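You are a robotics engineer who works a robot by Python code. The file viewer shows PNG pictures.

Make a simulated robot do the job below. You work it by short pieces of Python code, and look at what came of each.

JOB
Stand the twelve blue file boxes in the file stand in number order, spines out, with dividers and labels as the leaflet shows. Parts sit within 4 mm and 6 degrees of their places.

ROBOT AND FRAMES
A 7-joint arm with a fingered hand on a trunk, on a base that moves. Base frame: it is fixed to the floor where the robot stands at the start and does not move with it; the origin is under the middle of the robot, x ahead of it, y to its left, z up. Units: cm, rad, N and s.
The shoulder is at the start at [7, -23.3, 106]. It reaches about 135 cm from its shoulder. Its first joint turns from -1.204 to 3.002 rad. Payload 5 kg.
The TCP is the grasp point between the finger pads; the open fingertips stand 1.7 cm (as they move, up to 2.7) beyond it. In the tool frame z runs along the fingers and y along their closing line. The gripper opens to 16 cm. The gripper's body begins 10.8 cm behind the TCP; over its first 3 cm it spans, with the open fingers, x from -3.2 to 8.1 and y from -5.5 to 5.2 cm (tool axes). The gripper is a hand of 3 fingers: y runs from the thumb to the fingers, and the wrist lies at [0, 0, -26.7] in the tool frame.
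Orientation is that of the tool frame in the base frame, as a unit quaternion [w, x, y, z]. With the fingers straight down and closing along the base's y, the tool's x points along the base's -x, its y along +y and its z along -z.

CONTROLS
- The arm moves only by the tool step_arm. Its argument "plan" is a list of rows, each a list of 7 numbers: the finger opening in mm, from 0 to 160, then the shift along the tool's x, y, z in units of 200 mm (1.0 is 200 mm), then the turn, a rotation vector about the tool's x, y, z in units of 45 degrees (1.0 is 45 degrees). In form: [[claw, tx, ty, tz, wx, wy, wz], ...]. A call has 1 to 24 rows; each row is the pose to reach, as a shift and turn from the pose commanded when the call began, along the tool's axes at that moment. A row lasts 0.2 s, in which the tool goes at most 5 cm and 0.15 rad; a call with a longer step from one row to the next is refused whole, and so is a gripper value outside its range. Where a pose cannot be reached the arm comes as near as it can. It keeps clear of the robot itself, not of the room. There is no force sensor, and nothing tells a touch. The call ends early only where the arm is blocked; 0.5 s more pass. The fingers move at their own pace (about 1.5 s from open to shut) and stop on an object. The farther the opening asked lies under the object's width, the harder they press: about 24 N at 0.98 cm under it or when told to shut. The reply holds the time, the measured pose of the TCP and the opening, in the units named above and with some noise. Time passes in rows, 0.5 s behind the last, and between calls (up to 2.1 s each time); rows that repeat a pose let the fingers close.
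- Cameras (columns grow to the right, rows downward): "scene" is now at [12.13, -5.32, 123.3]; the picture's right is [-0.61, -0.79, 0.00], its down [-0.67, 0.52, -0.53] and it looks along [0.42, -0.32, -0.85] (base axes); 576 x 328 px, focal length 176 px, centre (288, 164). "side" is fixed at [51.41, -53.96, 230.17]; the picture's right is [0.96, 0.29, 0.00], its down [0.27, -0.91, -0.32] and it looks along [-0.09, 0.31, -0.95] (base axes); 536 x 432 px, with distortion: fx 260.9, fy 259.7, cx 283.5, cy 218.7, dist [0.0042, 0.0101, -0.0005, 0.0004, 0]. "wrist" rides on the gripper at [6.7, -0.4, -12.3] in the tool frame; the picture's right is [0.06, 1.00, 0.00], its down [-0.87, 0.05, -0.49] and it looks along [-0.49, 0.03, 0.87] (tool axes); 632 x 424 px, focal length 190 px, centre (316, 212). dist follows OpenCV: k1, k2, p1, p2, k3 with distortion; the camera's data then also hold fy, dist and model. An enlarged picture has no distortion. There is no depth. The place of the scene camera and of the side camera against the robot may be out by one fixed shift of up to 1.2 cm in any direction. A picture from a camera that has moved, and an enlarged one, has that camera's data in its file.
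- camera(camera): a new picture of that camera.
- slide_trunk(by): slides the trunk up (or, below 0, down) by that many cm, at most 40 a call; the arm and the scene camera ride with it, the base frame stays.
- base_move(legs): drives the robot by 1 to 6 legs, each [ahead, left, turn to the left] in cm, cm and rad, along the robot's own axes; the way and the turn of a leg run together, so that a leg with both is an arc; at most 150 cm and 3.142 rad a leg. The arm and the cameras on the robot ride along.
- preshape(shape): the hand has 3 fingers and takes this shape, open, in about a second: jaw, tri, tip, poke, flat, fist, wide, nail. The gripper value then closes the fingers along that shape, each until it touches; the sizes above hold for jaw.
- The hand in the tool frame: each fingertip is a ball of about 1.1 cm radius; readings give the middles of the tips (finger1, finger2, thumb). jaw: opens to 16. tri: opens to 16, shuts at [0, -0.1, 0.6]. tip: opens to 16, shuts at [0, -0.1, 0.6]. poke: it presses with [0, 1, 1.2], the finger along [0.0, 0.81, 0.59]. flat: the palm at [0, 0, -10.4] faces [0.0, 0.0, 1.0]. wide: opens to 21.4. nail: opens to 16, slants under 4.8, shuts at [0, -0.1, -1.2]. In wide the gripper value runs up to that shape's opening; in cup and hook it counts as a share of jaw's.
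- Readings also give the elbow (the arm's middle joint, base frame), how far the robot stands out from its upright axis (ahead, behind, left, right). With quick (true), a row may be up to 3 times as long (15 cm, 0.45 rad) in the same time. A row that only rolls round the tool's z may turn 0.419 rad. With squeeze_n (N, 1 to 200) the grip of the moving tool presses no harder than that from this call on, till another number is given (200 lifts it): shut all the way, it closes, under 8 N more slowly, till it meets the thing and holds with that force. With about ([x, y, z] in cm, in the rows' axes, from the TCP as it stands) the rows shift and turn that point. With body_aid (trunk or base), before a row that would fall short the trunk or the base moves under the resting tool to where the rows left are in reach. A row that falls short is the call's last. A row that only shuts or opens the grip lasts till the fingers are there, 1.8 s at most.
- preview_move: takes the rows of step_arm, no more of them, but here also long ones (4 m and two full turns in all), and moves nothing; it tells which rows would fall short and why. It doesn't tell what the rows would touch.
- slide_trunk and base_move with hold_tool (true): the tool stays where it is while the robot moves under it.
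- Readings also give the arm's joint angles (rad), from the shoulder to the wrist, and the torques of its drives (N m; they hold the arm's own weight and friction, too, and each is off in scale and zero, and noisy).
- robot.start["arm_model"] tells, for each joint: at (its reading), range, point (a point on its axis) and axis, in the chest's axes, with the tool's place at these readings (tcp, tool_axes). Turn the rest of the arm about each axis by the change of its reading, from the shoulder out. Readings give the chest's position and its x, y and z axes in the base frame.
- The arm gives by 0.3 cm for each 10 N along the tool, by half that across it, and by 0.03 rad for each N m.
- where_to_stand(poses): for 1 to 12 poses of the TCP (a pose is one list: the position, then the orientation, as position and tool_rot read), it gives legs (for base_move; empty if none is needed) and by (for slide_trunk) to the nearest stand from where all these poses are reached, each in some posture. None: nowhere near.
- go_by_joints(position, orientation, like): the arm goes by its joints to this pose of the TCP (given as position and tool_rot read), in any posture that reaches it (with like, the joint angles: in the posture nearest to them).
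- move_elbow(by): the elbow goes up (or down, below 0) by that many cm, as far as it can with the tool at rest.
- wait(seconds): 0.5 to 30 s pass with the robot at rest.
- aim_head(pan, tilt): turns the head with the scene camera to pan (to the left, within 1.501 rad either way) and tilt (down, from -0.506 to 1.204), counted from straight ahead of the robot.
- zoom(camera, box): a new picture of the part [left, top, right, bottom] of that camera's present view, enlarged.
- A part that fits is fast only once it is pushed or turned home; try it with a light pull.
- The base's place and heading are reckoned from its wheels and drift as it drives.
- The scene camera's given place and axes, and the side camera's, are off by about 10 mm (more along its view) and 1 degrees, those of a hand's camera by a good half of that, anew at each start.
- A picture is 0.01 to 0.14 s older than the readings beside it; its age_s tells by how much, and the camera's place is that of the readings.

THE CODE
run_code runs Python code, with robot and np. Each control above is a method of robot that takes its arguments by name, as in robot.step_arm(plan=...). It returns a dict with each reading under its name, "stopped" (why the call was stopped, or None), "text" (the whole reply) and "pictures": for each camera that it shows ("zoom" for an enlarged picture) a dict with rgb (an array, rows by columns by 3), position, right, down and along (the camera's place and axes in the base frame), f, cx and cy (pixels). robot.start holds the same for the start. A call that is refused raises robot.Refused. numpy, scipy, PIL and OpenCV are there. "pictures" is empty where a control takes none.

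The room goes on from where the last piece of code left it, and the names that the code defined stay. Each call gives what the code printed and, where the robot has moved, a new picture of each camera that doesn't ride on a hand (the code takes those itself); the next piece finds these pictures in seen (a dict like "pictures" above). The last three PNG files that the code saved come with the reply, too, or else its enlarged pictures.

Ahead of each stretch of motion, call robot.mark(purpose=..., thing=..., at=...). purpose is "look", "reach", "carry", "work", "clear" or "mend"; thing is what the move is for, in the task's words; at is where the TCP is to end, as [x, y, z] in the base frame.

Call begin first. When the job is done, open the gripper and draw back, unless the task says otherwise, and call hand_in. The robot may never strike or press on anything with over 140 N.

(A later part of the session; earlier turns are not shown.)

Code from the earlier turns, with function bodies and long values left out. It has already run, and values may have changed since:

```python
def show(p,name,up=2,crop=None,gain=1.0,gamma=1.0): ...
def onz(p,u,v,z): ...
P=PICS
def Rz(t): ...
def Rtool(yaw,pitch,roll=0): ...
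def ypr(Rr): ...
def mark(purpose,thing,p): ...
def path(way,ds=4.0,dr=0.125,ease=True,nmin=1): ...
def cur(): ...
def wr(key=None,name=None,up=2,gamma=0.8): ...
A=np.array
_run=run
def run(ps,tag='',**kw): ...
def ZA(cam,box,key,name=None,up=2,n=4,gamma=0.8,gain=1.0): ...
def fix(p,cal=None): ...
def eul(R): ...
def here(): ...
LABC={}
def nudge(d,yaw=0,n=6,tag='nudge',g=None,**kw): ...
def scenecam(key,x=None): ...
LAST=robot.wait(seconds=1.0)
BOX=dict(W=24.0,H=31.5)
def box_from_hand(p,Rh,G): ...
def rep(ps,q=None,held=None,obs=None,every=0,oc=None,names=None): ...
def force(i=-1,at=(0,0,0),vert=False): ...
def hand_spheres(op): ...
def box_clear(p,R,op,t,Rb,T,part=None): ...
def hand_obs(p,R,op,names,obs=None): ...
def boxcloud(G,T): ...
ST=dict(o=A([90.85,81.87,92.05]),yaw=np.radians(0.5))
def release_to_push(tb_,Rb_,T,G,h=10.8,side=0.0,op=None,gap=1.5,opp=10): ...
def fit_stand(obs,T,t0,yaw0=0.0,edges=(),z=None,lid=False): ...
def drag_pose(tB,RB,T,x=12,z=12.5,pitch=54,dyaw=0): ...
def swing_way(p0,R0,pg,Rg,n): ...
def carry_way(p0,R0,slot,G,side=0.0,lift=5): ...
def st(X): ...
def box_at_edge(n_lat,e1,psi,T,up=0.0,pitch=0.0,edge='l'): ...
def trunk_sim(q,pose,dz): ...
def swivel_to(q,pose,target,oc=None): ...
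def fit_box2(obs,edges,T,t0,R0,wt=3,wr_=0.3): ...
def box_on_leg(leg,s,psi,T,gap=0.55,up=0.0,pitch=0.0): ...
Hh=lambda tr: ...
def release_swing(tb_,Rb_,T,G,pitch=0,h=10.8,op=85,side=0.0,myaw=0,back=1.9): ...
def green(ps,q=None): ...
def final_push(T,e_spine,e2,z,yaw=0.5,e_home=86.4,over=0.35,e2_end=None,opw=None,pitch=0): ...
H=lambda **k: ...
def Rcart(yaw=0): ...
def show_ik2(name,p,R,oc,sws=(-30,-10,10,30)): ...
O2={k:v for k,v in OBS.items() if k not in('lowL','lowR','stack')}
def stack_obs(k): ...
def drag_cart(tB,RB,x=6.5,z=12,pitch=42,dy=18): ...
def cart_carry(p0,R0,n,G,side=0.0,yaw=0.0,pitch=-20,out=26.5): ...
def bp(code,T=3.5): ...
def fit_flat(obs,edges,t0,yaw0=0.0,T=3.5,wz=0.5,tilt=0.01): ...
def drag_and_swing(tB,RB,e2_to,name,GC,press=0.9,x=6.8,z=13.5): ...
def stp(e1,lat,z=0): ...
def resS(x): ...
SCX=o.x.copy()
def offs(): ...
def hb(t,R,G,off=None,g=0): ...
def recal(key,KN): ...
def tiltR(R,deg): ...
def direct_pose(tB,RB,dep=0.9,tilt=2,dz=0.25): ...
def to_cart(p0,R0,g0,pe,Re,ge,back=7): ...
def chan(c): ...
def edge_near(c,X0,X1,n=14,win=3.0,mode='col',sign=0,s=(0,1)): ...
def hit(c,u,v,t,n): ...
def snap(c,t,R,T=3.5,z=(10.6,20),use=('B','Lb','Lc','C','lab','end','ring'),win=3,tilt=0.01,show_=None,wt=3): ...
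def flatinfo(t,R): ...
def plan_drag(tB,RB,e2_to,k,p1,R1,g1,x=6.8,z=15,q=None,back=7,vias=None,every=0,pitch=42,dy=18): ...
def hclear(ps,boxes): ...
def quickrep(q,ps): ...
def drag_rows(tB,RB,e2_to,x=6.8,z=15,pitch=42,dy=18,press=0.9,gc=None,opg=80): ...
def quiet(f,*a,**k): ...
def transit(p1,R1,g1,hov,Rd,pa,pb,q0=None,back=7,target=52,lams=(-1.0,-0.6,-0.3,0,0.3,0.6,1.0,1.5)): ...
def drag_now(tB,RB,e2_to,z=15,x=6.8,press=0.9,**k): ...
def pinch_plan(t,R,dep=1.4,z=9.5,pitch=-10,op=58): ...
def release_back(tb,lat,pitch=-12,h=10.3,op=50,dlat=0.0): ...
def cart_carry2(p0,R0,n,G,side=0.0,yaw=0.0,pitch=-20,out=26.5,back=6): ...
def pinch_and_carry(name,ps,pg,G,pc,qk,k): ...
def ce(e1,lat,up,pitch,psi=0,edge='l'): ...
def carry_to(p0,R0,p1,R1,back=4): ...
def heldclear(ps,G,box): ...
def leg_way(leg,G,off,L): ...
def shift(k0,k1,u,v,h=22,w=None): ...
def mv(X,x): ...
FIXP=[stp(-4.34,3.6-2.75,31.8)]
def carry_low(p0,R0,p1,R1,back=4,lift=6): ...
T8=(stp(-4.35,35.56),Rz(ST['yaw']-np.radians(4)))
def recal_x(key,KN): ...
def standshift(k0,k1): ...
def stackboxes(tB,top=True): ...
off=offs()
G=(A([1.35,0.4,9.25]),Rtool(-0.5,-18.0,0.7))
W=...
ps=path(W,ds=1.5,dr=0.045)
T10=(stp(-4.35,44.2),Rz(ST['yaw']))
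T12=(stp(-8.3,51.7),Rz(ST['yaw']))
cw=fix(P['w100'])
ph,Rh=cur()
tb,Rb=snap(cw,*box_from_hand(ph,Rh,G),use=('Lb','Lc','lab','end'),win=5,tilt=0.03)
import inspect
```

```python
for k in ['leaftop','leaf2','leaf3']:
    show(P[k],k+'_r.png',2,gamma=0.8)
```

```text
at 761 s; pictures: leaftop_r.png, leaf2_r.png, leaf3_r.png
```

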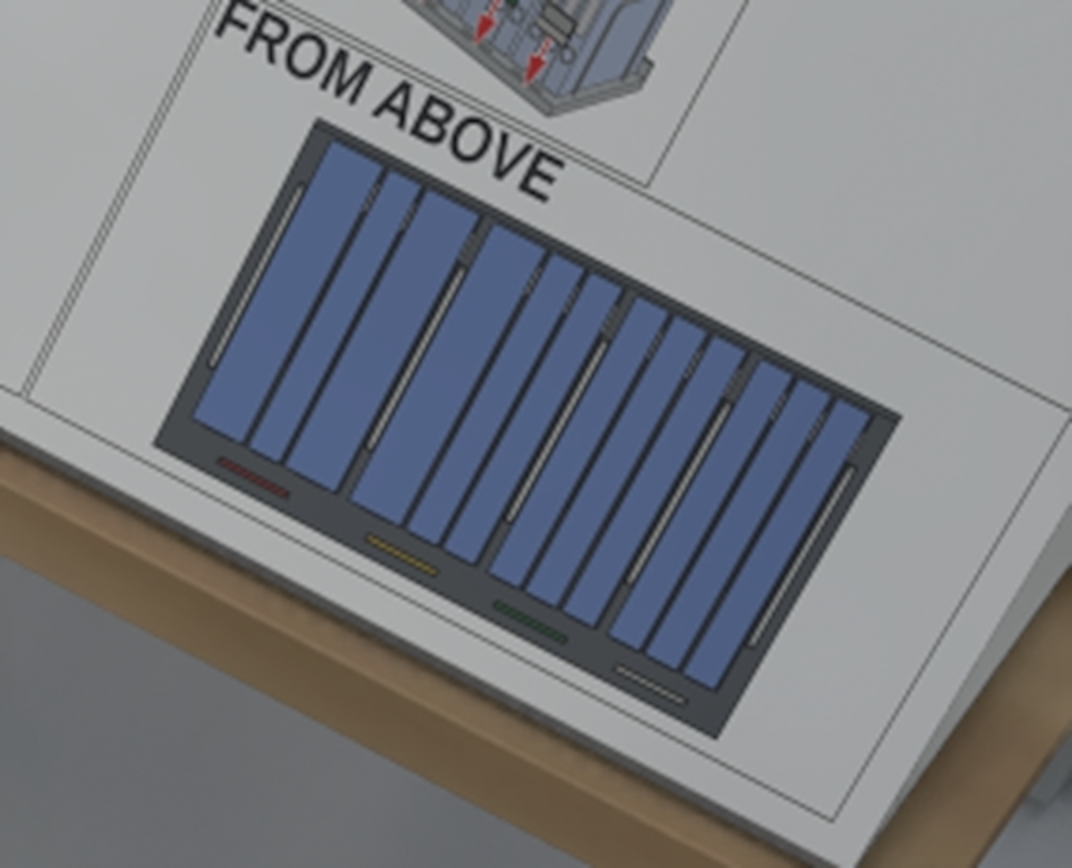

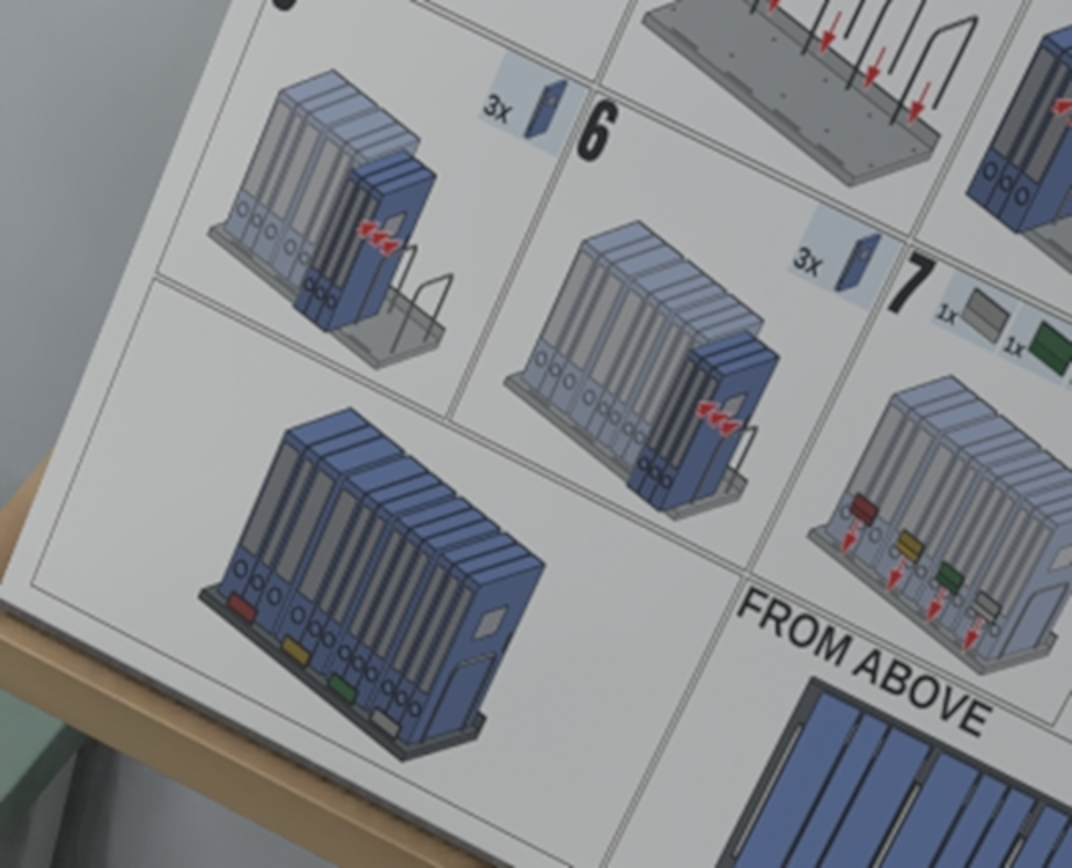

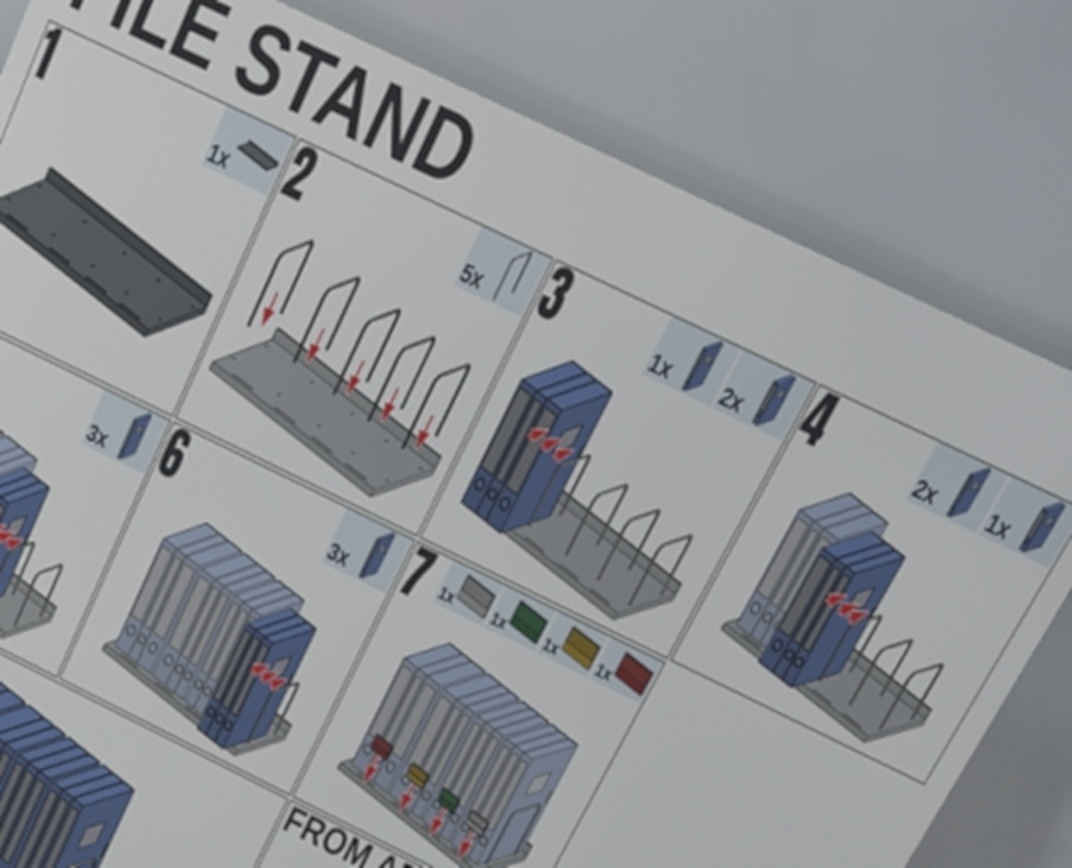

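```python
for k in ['zt1','zt2','zt3']:
    show(P[k],k+'_r.png',2,gamma=0.7)
print(FIXP[0],SCX)
```

```text
[ 86.27  80.72 123.85] [-1.64  1.06  0.49 -0.    0.    0.  ]
at 761 s; pictures: zt1_r.png, zt2_r.png, zt3_r.png
```

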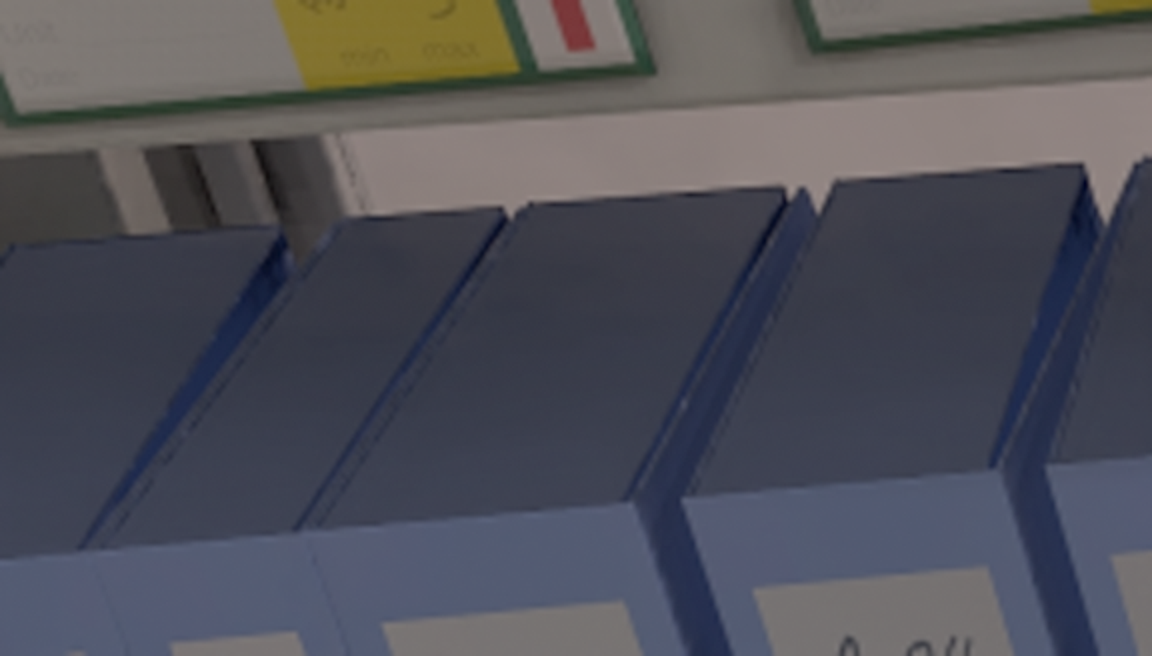

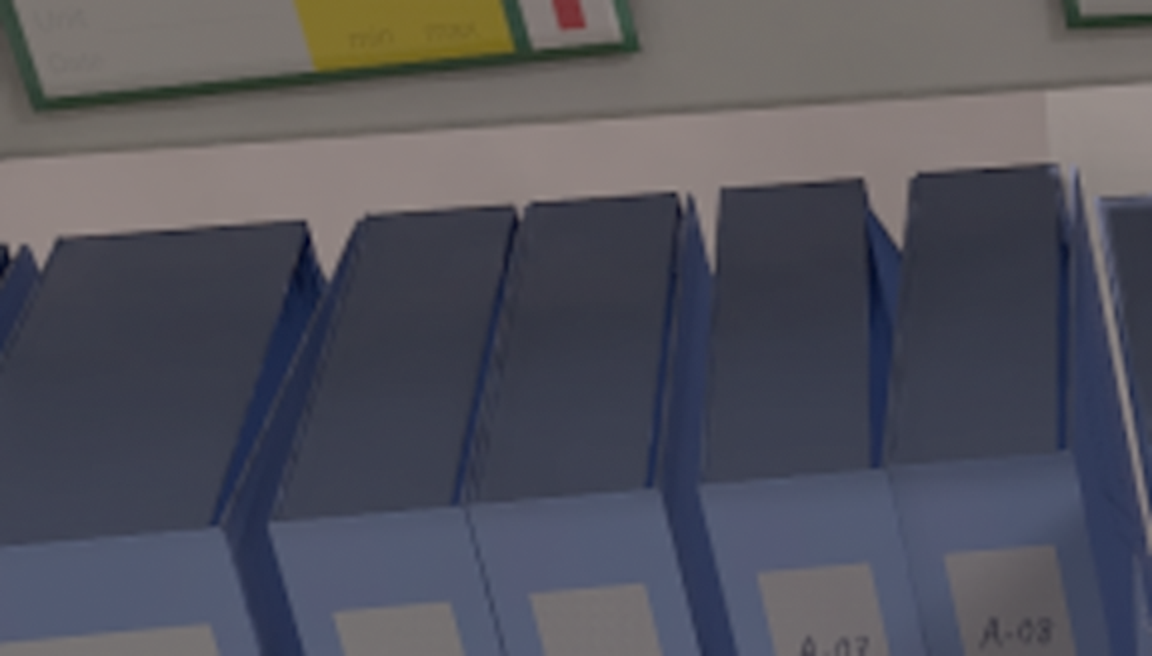

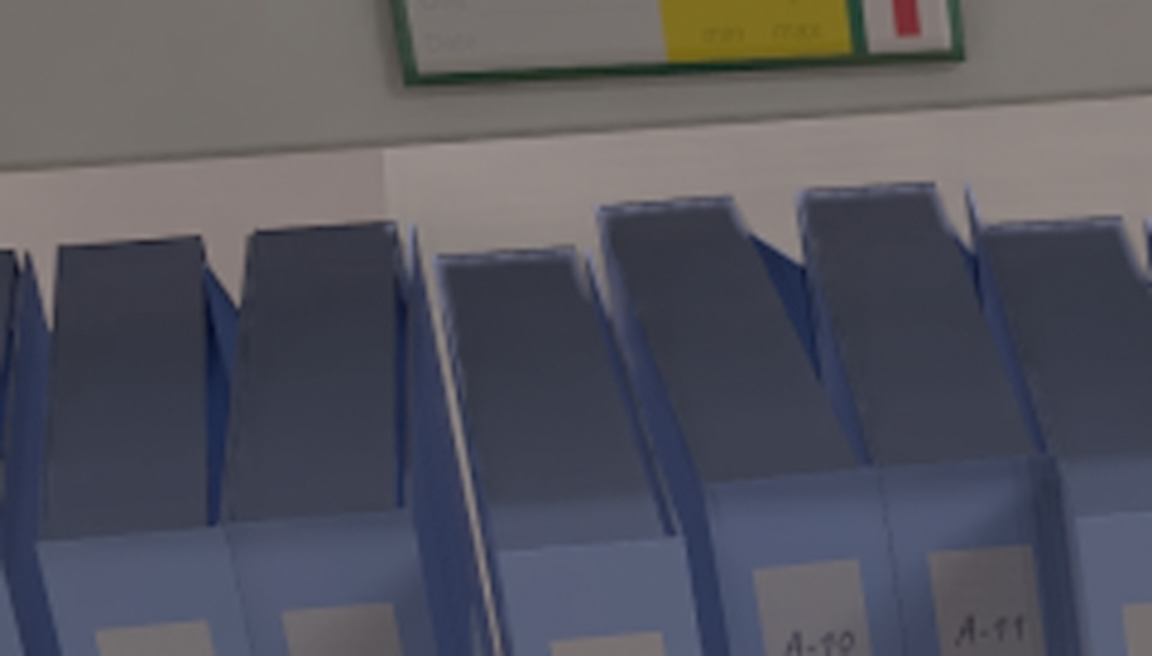

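```python
x100=recal_x('s100',[(FIXP[0],179,179),(stp(-4.34,0.85),322,510)])
print(x100)
ex=Rz(ST['yaw'])@A([1,0,0])
def far(key,u,v,e1=19.62,x=None): return st(hit(scenecam(key,x100 if x is None else x),u,v,stp(e1,0),ex))
for key,L in {'zt1':{'01':(12,247),'02':(340,221),'03':(528,205),'04':(835,183),'05':(1145,160)},'zt2':{'04':(58,239),'05':(363,216),'06':(526,204),'07':(722,189),'08':(911,176)},'zt3':{'07':(59,246),'08':(250,232),'10':(598,207),'11':(798,192)}}.items():
    for n,(u,v) in L.items(): print(key,n,'far L',far(key,u,v))
print('09',far('zt3',437,256,16.4),'12',far('zt3',980,226,15.7))
for key,L in {'zt1':{'02':(97,550),'03':(312,532),'03R':(637,503),'04':(681,499),'04R':(1001,468),'05':(1044,465)},'zt2':{'04R':(222,527),'05':(269,522),'06':(466,505),'06R':(658,488),'07':(698,484),'08':(886,467),'08R':(1070,451)},'zt3':{'07':(37,542),'08':(224,526),'08R':(411,508),'10':(706,486),'11':(877,468)}}.items():
    for n,(u,v) in L.items(): print(key,n,'near',far(key,u,v,-4.38))
print(scenecam('s100',x100)['position'],st(scenecam('s100',x100)['position']))
```

```text
[-1.67  1.05  0.52 -0.    0.    0.01]
zt1 01 far L [19.62  0.22 31.81]
zt1 02 far L [19.62 -6.13 31.88]
zt1 03 far L [19.62 -9.87 31.94]
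zt1 04 far L [ 19.62 -16.08  31.96]
zt1 05 far L [ 19.62 -22.53  31.99]
zt2 04 far L [ 19.62 -16.1   31.99]
zt2 05 far L [ 19.62 -22.45  32.03]
zt2 06 far L [ 19.62 -25.91  32.05]
zt2 07 far L [ 19.62 -30.16  32.08]
zt2 08 far L [ 19.62 -34.32  32.08]
zt3 07 far L [ 19.62 -30.15  32.1 ]
zt3 08 far L [ 19.62 -34.35  32.11]
zt3 10 far L [ 19.62 -42.22  32.14]
zt3 11 far L [ 19.62 -46.86  32.17]
09 [ 16.4  -38.4   32.04] 12 [ 15.7  -50.66  32.02]
zt1 02 near [-4.38 -6.39 32.01]
zt1 03 near [-4.38 -9.89 32.01]
zt1 03R near [ -4.38 -15.31  32.04]
zt1 04 near [ -4.38 -16.06  32.05]
zt1 04R near [ -4.38 -21.59  32.13]
zt1 05 near [ -4.38 -22.34  32.12]
zt2 04R near [ -4.38 -21.56  32.1 ]
zt2 05 near [ -4.38 -22.39  32.12]
zt2 06 near [ -4.38 -25.88  32.14]
zt2 06R near [ -4.38 -29.35  32.16]
zt2 07 near [ -4.38 -30.08  32.17]
zt2 08 near [ -4.38 -33.55  32.2 ]
zt2 08R near [ -4.38 -37.01  32.21]
zt3 07 near [ -4.38 -30.11  32.16]
zt3 08 near [ -4.38 -33.56  32.17]
zt3 08R near [ -4.38 -37.08  32.22]
zt3 10 near [ -4.38 -42.74  32.17]
zt3 11 near [ -4.38 -46.11  32.24]
[-19.3   40.01 153.82] [-111.04  -38.52   61.77]
at 761 s; pictures: none, as the robot has not moved
```

```python
ZA('scene',[222,88,270,130],'zr1','zr1.png',up=2,gamma=0.7)
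ZA('scene',[228,118,276,150],'zr2','zr2.png',up=2,gamma=0.7)
ZA('wrist',[440,0,632,300],'zr3','zr3.png',up=2,gamma=0.7)
print(far('zt3',1073,517,-8.3))
```

```text
[ -8.3  -49.47  32.08]
at 761 s; pictures: zr1.png, zr2.png, zr3.png
```

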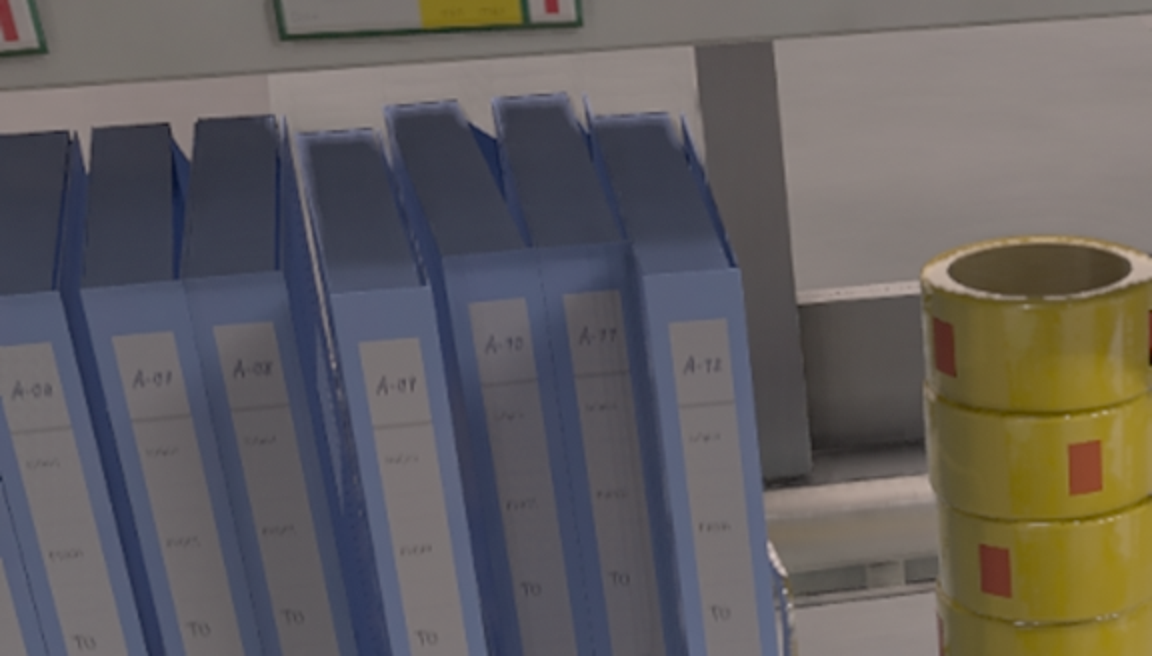

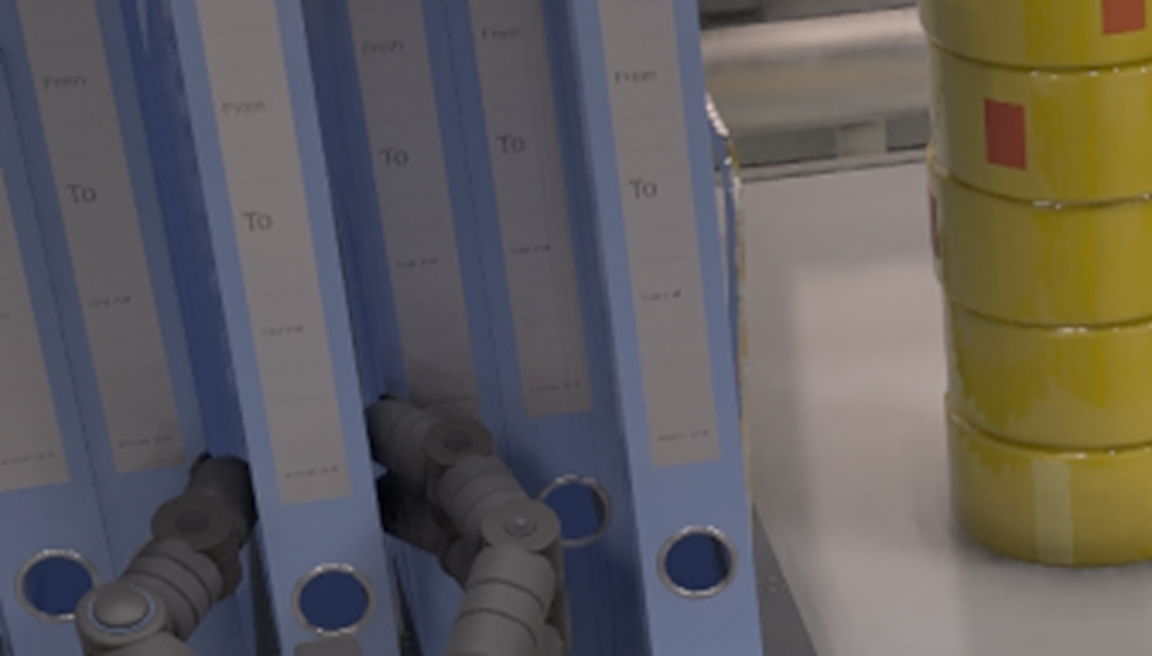

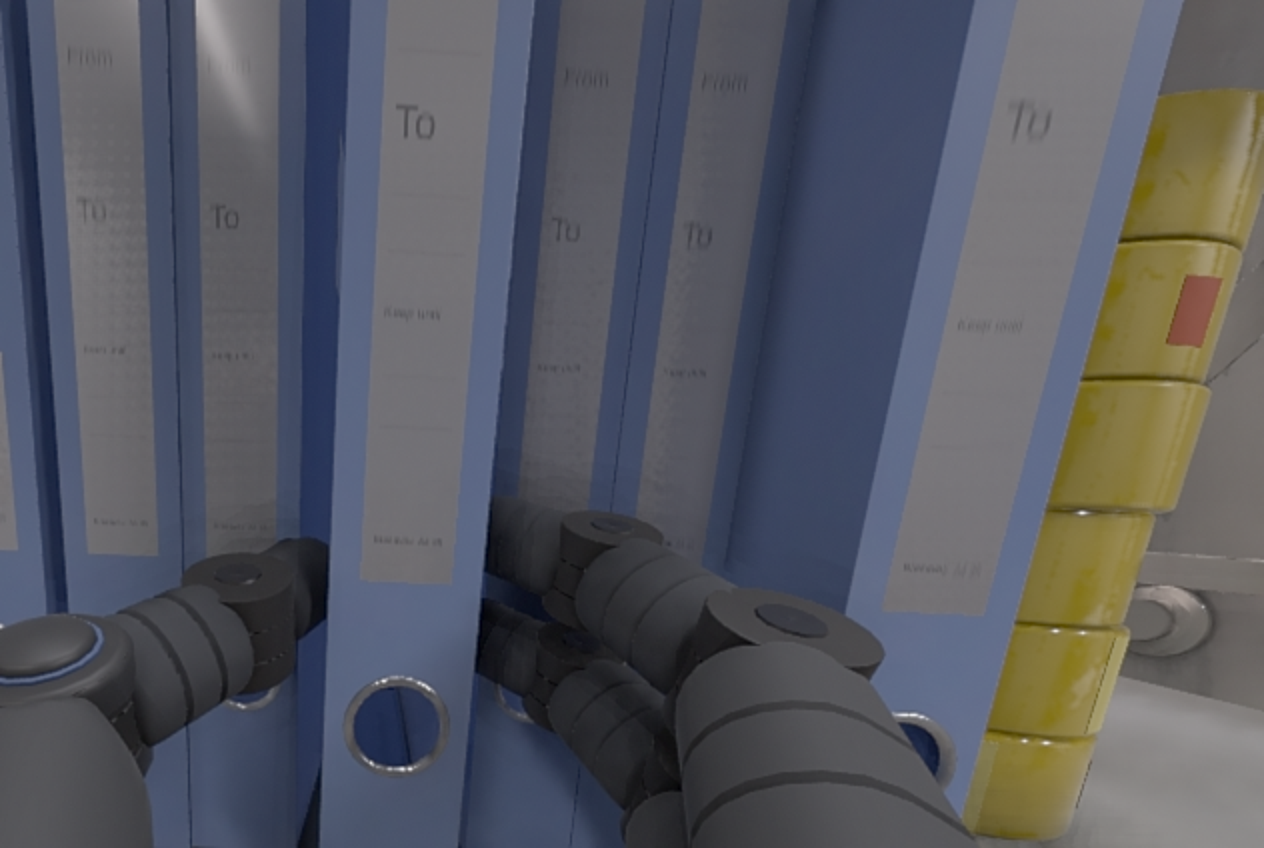

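```python
print('front top',far('zr2',738,185,0.0),'front low',far('zr2',746,420,0.0),'back top',far('zr2',709,100,15))
print('12 near top L',far('zr1',644,276,-8.3),'R',far('zr1',740,269,-8.3),'far L',far('zr1',591,117,15.7),'far R',far('zr1',668,113,15.7),'lid',far('zr1',683,116,15.7))
print('12 near low L',far('zr2',650,650,-8.3),'R',far('zr2',761,650,-8.3))
print('11 far L',far('zr1',494,99),'R',far('zr1',567,94),'lid',far('zr1',587,97))
print('10 far L',far('zr1',386,107),'R',far('zr1',457,100))
print('09 far L',far('zr1',300,134,16.4),'R',far('zr1',376,129,16.4),'lid',far('zr1',384,134,16.4),'near L',far('zr1',330,294,-7.6),'R',far('zr1',430,287,-7.6))
print('08 far L',far('zr1',196,120),'R',far('zr1',276,115),'lid',far('zr1',286,118))
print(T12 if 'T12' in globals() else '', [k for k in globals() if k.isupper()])
```

```text
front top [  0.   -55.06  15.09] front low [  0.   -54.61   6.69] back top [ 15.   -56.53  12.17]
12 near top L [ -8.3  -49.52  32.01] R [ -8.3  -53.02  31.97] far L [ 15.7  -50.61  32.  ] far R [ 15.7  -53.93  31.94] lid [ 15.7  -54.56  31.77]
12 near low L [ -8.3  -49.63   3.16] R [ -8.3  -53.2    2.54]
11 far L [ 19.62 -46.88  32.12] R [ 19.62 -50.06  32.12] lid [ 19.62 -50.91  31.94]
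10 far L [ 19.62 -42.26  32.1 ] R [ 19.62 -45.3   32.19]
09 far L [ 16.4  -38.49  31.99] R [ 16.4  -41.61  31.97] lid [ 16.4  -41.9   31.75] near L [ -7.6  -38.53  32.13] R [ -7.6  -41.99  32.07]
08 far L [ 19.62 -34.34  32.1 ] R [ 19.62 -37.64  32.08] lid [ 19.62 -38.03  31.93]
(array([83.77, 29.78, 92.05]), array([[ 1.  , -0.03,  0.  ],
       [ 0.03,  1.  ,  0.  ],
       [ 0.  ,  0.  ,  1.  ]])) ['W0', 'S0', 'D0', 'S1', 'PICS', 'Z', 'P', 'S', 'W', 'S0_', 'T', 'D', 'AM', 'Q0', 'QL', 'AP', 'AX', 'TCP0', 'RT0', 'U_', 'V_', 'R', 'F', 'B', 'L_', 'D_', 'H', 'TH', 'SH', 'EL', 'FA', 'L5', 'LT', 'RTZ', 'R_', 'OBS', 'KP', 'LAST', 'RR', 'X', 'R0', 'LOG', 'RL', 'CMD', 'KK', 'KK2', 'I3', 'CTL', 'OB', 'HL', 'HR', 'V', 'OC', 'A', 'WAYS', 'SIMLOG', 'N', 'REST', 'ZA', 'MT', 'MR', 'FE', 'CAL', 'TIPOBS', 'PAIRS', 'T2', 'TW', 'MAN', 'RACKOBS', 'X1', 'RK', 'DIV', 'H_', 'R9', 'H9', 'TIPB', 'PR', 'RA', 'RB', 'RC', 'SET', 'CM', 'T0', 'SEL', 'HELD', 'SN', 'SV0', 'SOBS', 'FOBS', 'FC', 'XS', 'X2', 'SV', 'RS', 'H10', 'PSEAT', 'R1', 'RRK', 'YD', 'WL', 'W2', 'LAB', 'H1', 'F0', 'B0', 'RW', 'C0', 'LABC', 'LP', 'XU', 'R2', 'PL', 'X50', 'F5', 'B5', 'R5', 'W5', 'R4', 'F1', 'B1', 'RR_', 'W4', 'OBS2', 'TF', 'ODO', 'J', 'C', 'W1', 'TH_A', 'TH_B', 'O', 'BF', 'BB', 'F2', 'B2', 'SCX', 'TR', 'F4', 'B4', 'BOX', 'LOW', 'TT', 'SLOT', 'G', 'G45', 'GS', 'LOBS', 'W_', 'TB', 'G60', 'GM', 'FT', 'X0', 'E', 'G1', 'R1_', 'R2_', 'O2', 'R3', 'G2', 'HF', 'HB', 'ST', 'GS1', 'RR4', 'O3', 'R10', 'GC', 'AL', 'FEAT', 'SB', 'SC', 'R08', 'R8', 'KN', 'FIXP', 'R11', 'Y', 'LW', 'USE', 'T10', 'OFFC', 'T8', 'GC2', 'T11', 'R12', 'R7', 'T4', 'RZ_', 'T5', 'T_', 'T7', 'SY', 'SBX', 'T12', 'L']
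at 761 s; pictures: none, as the robot has not moved
```

```python
for k in ['HF','HB','F5','B5','F4','B4','F1','B1','F2','B2','F0','B0','DIV','ST','LW','W_','H_']:
    v=globals()[k]; print(k,v)
for k in ['w95','w96','w97']: show(P[k],k+'_r.png',2,gamma=0.7)
```

```text
HF [[90.85 81.9  92.  ]
 [90.95 65.9  92.  ]
 [90.95 51.8  92.  ]
 [91.15 39.9  92.  ]
 [91.2  27.8  92.  ]]
HB [[105.85  82.1   92.  ]
 [105.95  66.1   92.  ]
 [105.95  52.    92.  ]
 [106.15  40.1   92.  ]
 [106.2   28.    92.  ]]
F5 [91.3  27.47 91.  ]
B5 [106.3   27.55  91.  ]
F4 [91.2  39.88 92.07]
B4 [106.2   40.03  92.07]
F1 [90.84 81.43 91.  ]
B1 [105.84  81.53  91.  ]
F2 [90.93 65.88 91.98]
B2 [105.93  65.99  91.98]
F0 [ 60.11 -46.29  58.75]
B0 [ 68.89 -52.35  60.13]
DIV {'H': 16.7, 'L': 15.0}
ST {'o': array([90.58, 81.69, 92.05]), 'yaw': np.float64(0.028674285663046)}
LW 1.08
W_ 24.235232001192845
H_ 31.901397001788077
at 761 s; pictures: w95_r.png, w96_r.png, w97_r.png
```

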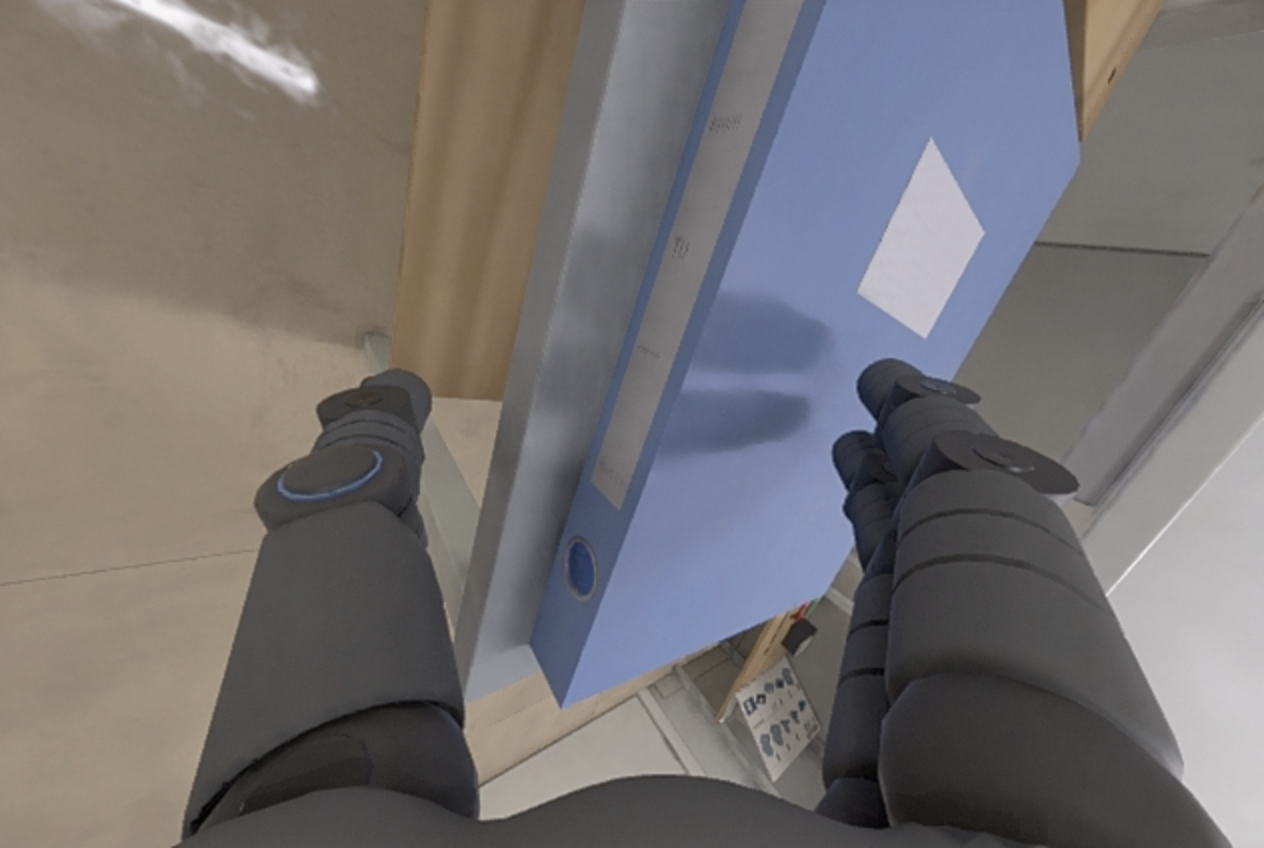

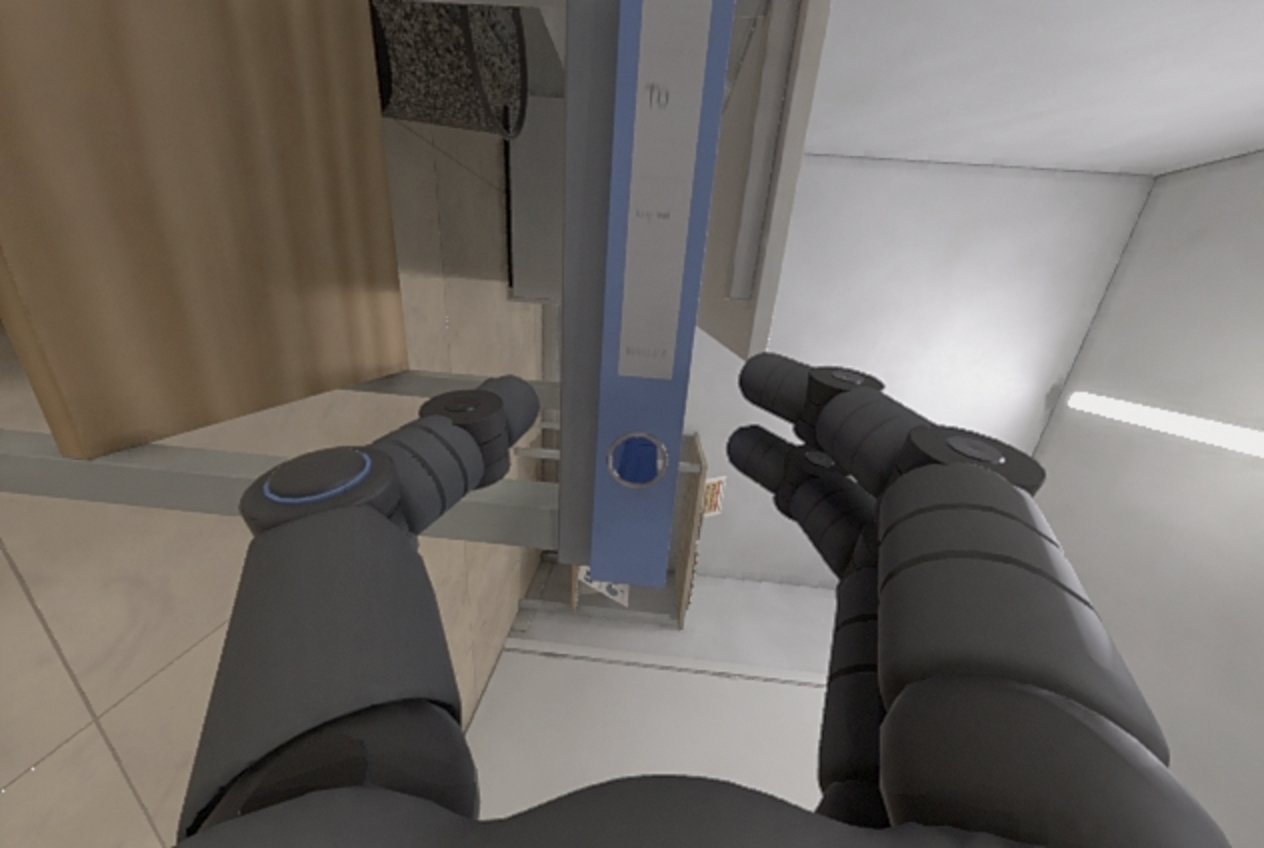

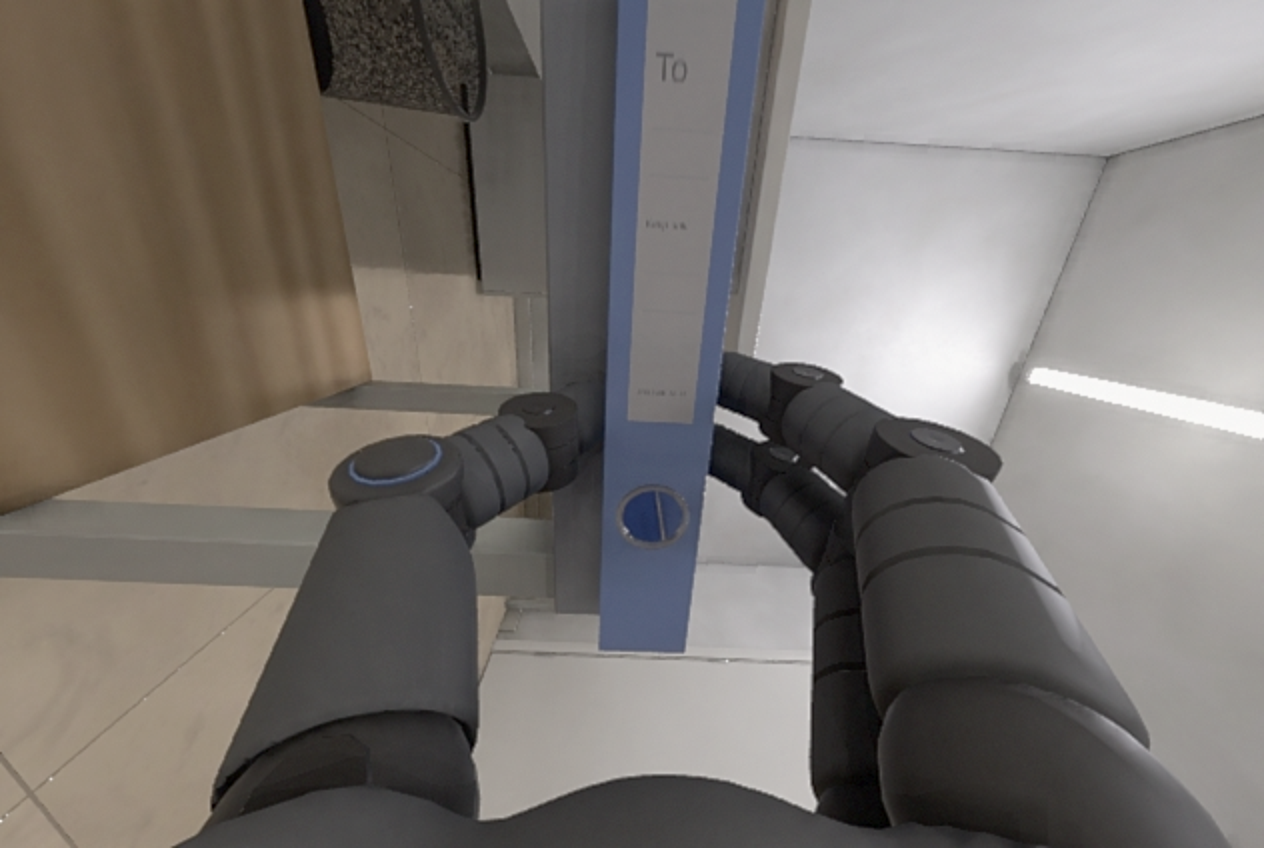

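```python
cw=fix(P['w101'])
print('09 bottom',st(onz(cw,595/2,669/2,92.05)),st(onz(cw,688/2,671/2,92.05)))
print('ring',st(hit(cw,650,513,stp(-7.6,0),ex)),st(hit(cw,650,548,stp(-7.6,0),ex)))
print('05 bottom',st(onz(cw,265/2,591/2,92.05)),'04',st(onz(cw,128/2,586/2,92.05)),st(onz(cw,248/2,590/2,92.05)),'07/08',st(onz(cw,504/2,600/2,92.05)),st(onz(cw,580/2,602/2,92.05)),'10',st(onz(cw,697/2,607/2,92.05)),st(onz(cw,775/2,610/2,92.05)))
print('slots',st(onz(cw,143/2,620/2,92.05)),st(onz(cw,741/2,638/2,92.05)))
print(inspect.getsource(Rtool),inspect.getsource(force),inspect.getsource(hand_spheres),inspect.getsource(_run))
print(O2['mid'],O2['ledge'])
```

```text
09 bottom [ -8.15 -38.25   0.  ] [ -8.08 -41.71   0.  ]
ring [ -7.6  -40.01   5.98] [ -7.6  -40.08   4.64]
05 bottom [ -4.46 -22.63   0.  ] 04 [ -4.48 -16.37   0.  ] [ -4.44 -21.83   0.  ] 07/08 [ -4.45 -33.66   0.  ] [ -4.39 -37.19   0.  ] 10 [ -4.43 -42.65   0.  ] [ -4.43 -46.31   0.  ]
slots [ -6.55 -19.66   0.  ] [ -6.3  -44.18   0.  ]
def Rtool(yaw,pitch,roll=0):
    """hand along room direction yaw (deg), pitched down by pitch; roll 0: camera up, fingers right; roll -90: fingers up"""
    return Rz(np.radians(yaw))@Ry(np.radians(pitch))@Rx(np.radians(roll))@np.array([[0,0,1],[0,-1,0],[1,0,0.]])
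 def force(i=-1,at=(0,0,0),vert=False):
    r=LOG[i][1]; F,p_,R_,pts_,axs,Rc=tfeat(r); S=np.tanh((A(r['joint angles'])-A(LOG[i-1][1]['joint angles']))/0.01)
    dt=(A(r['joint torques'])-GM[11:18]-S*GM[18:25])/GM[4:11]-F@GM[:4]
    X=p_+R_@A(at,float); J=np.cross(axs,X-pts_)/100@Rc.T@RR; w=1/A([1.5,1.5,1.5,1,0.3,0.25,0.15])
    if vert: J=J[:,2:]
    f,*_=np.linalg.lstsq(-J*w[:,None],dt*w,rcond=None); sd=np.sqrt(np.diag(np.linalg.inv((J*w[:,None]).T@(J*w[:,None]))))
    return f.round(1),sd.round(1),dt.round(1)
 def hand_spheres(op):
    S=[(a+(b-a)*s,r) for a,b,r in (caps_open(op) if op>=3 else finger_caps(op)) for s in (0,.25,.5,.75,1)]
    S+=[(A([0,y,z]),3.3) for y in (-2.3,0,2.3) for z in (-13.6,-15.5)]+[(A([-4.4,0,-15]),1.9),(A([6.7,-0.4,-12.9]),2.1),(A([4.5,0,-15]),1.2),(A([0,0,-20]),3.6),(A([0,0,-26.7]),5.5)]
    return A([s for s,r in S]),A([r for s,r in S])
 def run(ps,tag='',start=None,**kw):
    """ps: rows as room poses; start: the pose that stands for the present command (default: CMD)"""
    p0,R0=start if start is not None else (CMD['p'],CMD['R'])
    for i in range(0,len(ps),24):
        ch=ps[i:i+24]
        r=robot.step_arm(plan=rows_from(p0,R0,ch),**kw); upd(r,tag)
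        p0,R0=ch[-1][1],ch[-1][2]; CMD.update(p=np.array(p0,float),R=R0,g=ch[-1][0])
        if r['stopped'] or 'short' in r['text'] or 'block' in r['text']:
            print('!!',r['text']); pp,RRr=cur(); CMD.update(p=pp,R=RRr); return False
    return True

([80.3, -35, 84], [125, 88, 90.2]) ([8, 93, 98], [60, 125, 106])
at 761 s; pictures: none, as the robot has not moved
```

```python
YS=np.degrees(ST['yaw'])
Rp=Rtool(YS+0.7,-18,0)
g0,p0,R0=here()
way=[(46,p0,R0),(46,stp(-9.0,39.7,9.0),R0),(44,stp(-11.0,39.2,8.3),R0),(20,stp(-11.2,35,6.5),Rp),(0,stp(-9.6,27,4.2),Rp),(0,stp(-7.6,23.6,3.3),Rp)]
ps=[(46,p0,R0)]+path(way,ds=2.2,ease=(True,False))+path([way[-1],(0,stp(-6.26,23.6,3.3),Rp)],ds=0.45,ease=(False,True))
O2['b9']=([82.9,39.2+0.4,92],[107,43.3,124])
rep(ps,obs=O2,names=['tray','mid','b12'])
R9=Rz(ST['yaw']); t9=stp(-8.1,39.98,0)
print([box_clear(p,R,g/10,t9,R9,3.5) for g,p,R in ps]); print([st(p).tolist() for g,p,R in ps])
```

```text
rows 16 q [0.38 0.2  0.15 1.32 0.52 0.12 1.6 ] sw 5 marg 0.60 j2 err 0.00 body 7.8 green 22.9 arm 15.0 mid hand -1.6 b9 [1, 0]
    {'tray': 1.3, 'mid': 1.4, 'b12': 5.1}
[0.34, 0.31, 0.2, 0.81, 0.87, 1.18, 2.64, 3.91, 5.38, 7.06, 8.34, 9.34, 9.18, 9.03, 8.93, 8.88]
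[[-6.46, -39.81, 9.17], [-7.5, -39.77, 9.14], [-9.57, -39.64, 8.9], [-11.08, -38.85, 8.04], [-11.21, -36.95, 7.19], [-11.2, -34.98, 6.49], [-11.03, -33.0, 5.85], [-10.68, -31.02, 5.28], [-10.21, -29.05, 4.75], [-9.63, -27.11, 4.23], [-8.77, -25.28, 3.74], [-7.6, -23.6, 3.3], [-7.18, -23.6, 3.3], [-6.76, -23.6, 3.3], [-6.43, -23.6, 3.3], [-6.26, -23.6, 3.3]]
at 761 s; pictures: none, as the robot has not moved
```

```python
print(hand_obs(ps[-1][1],ps[-1][2],0,['tray','mid'],O2))
mark('clear','file box 09',ps[3][1]); run(ps[:1],'rel09')
mark('reach','file box 05',ps[-1][1]); run(ps[1:],'to05')
print(st(cur()[0]),ypr(cur()[1]),offs()[0],force(-1),LAST['fingertips'])
wr('w102'); wr('w102','w102.png')
```

```text
{'tray': -0.3, 'mid': 0.6}
rel09 t 762.6 stop None room [ 85.18  41.99 101.33] ypr [  2.12 -18.46   0.86] open 4.93 q [ 0.22  0.34  0.29  1.55  0.41 -0.04  1.71] el [13. 23. 81.] zc 131.86
   model [ 0.22  0.35  0.29  1.54  0.41 -0.04  1.72]
to05 t 765.8 stop None room [84.7  57.98 95.26] ypr [  2.39 -17.93  -0.17] open 0.0 q [0.37 0.2  0.15 1.33 0.52 0.11 1.6 ] el [14. 35. 82.] zc 131.86
   model [0.38 0.2  0.16 1.32 0.51 0.12 1.61]
[ -6.56 -23.53   3.21] [  2.39 -17.93  -0.17] [ 0.31 -0.06  0.09] (array([-7.3, -0.2, -0.7]), array([2.3, 0.8, 0.8]), array([ 3.7,  2.1,  1. , -1.5,  0.1, -0.4,  0. ])) [[1.5, 0.28, 0.49], [-1.53, 0.21, 0.37], [-0.04, -0.66, 0.29]]
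at 766 s; pictures: scene, side, w102.png
```

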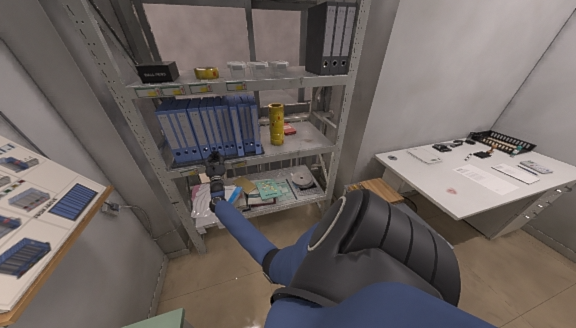

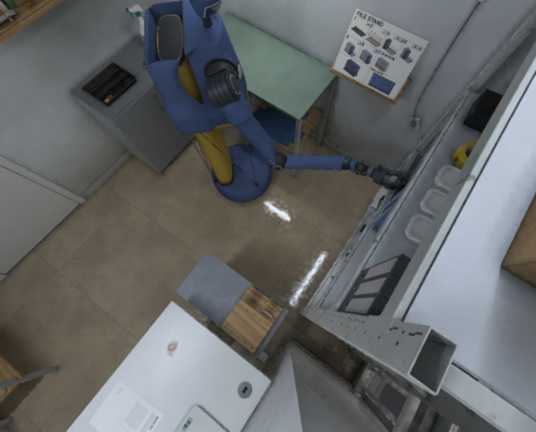

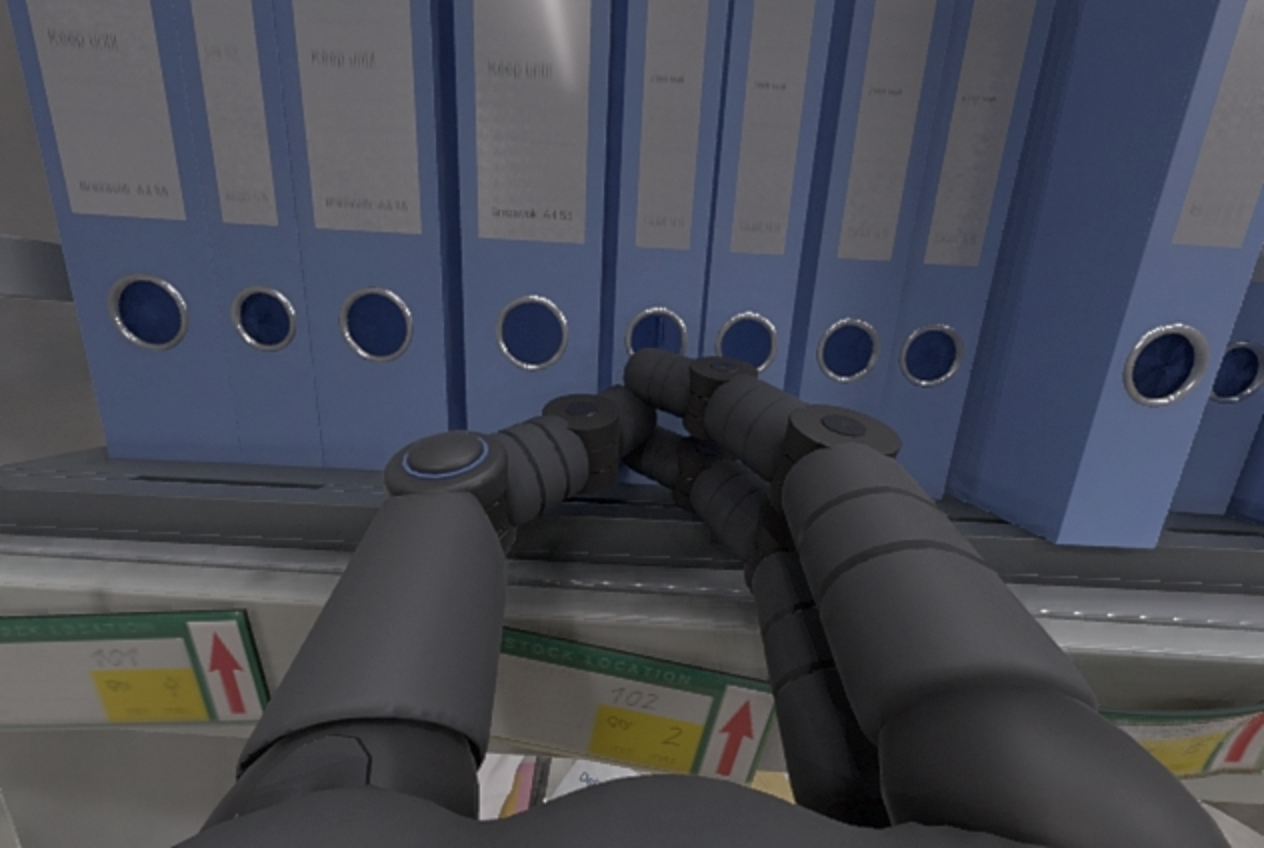

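```python
def rings(key,L,e1=-4.4):
    c=fix(P[key]); out={}
    for n,(u,v) in L.items(): out[n]=st(hit(c,u,v,stp(e1,0),ex)); print(n,out[n])
    return out
rings('w102',{'01':(149,312),'02':(264,318),'03':(376,324),'04':(532,331),'05':(657,336),'06':(747,341),'07':(848,349),'08':(932,355),'04R':(603,270),'05L':(616,270),'05R':(708,270),'06L':(713,270)})
cw=fix(P['w102']); print(st(onz(cw,133/2,478/2,92.05)),st(onz(cw,324/2,485/2,92.05)))
print('09',st(onz(cw,1058/2,544/2,92.05)),st(onz(cw,1156/2,547/2,92.05)))
```

```text
01 [-4.4  -3.63  6.06]
02 [-4.4  -8.21  6.09]
03 [ -4.4  -12.7    6.12]
04 [ -4.4  -18.98   6.21]
05 [ -4.4  -24.03   6.3 ]
06 [ -4.4  -27.69   6.32]
07 [ -4.4  -31.83   6.24]
08 [ -4.4  -35.28   6.2 ]
04R [ -4.4  -21.74   8.69]
05L [ -4.4  -22.25   8.72]
05R [ -4.4  -25.85   8.93]
06L [ -4.4  -26.04   8.94]
[-6.85 -4.91  0.  ] [ -6.51 -11.67   0.  ]
09 [ -8.1  -38.12   0.  ] [ -7.91 -41.81   0.  ]
at 766 s; pictures: none, as the robot has not moved
```

```python
g0,p0,R0=here(); d=stp(0,-0.6,0)-stp(0,0,0)
mark('work','file box 05',p0+d); nudge(d,n=4,tag='drag05')
print(st(cur()[0]),offs()[0],force(-1),LAST['fingertips'])
wr('w103'); wr('w103','w103.png')
```

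```text
drag05 t 767.0 stop None room [84.8  58.63 95.4 ] ypr [  2.05 -17.85  -0.13] open 0.0 q [0.38 0.2  0.15 1.33 0.52 0.11 1.59] el [14. 35. 82.] zc 131.86
   model [0.39 0.2  0.15 1.31 0.52 0.12 1.6 ]
[ -6.44 -22.89   3.35] [ 0.18 -0.1  -0.05] (array([-9.2, -1.2, -0.1]), array([2.3, 0.8, 0.8]), array([ 4.4,  0.5,  1.9, -1.5, -0.2, -0.7,  0. ])) [[1.5, 0.28, 0.49], [-1.53, 0.21, 0.37], [-0.04, -0.66, 0.29]]
at 767 s; pictures: scene, side, w103.png
```

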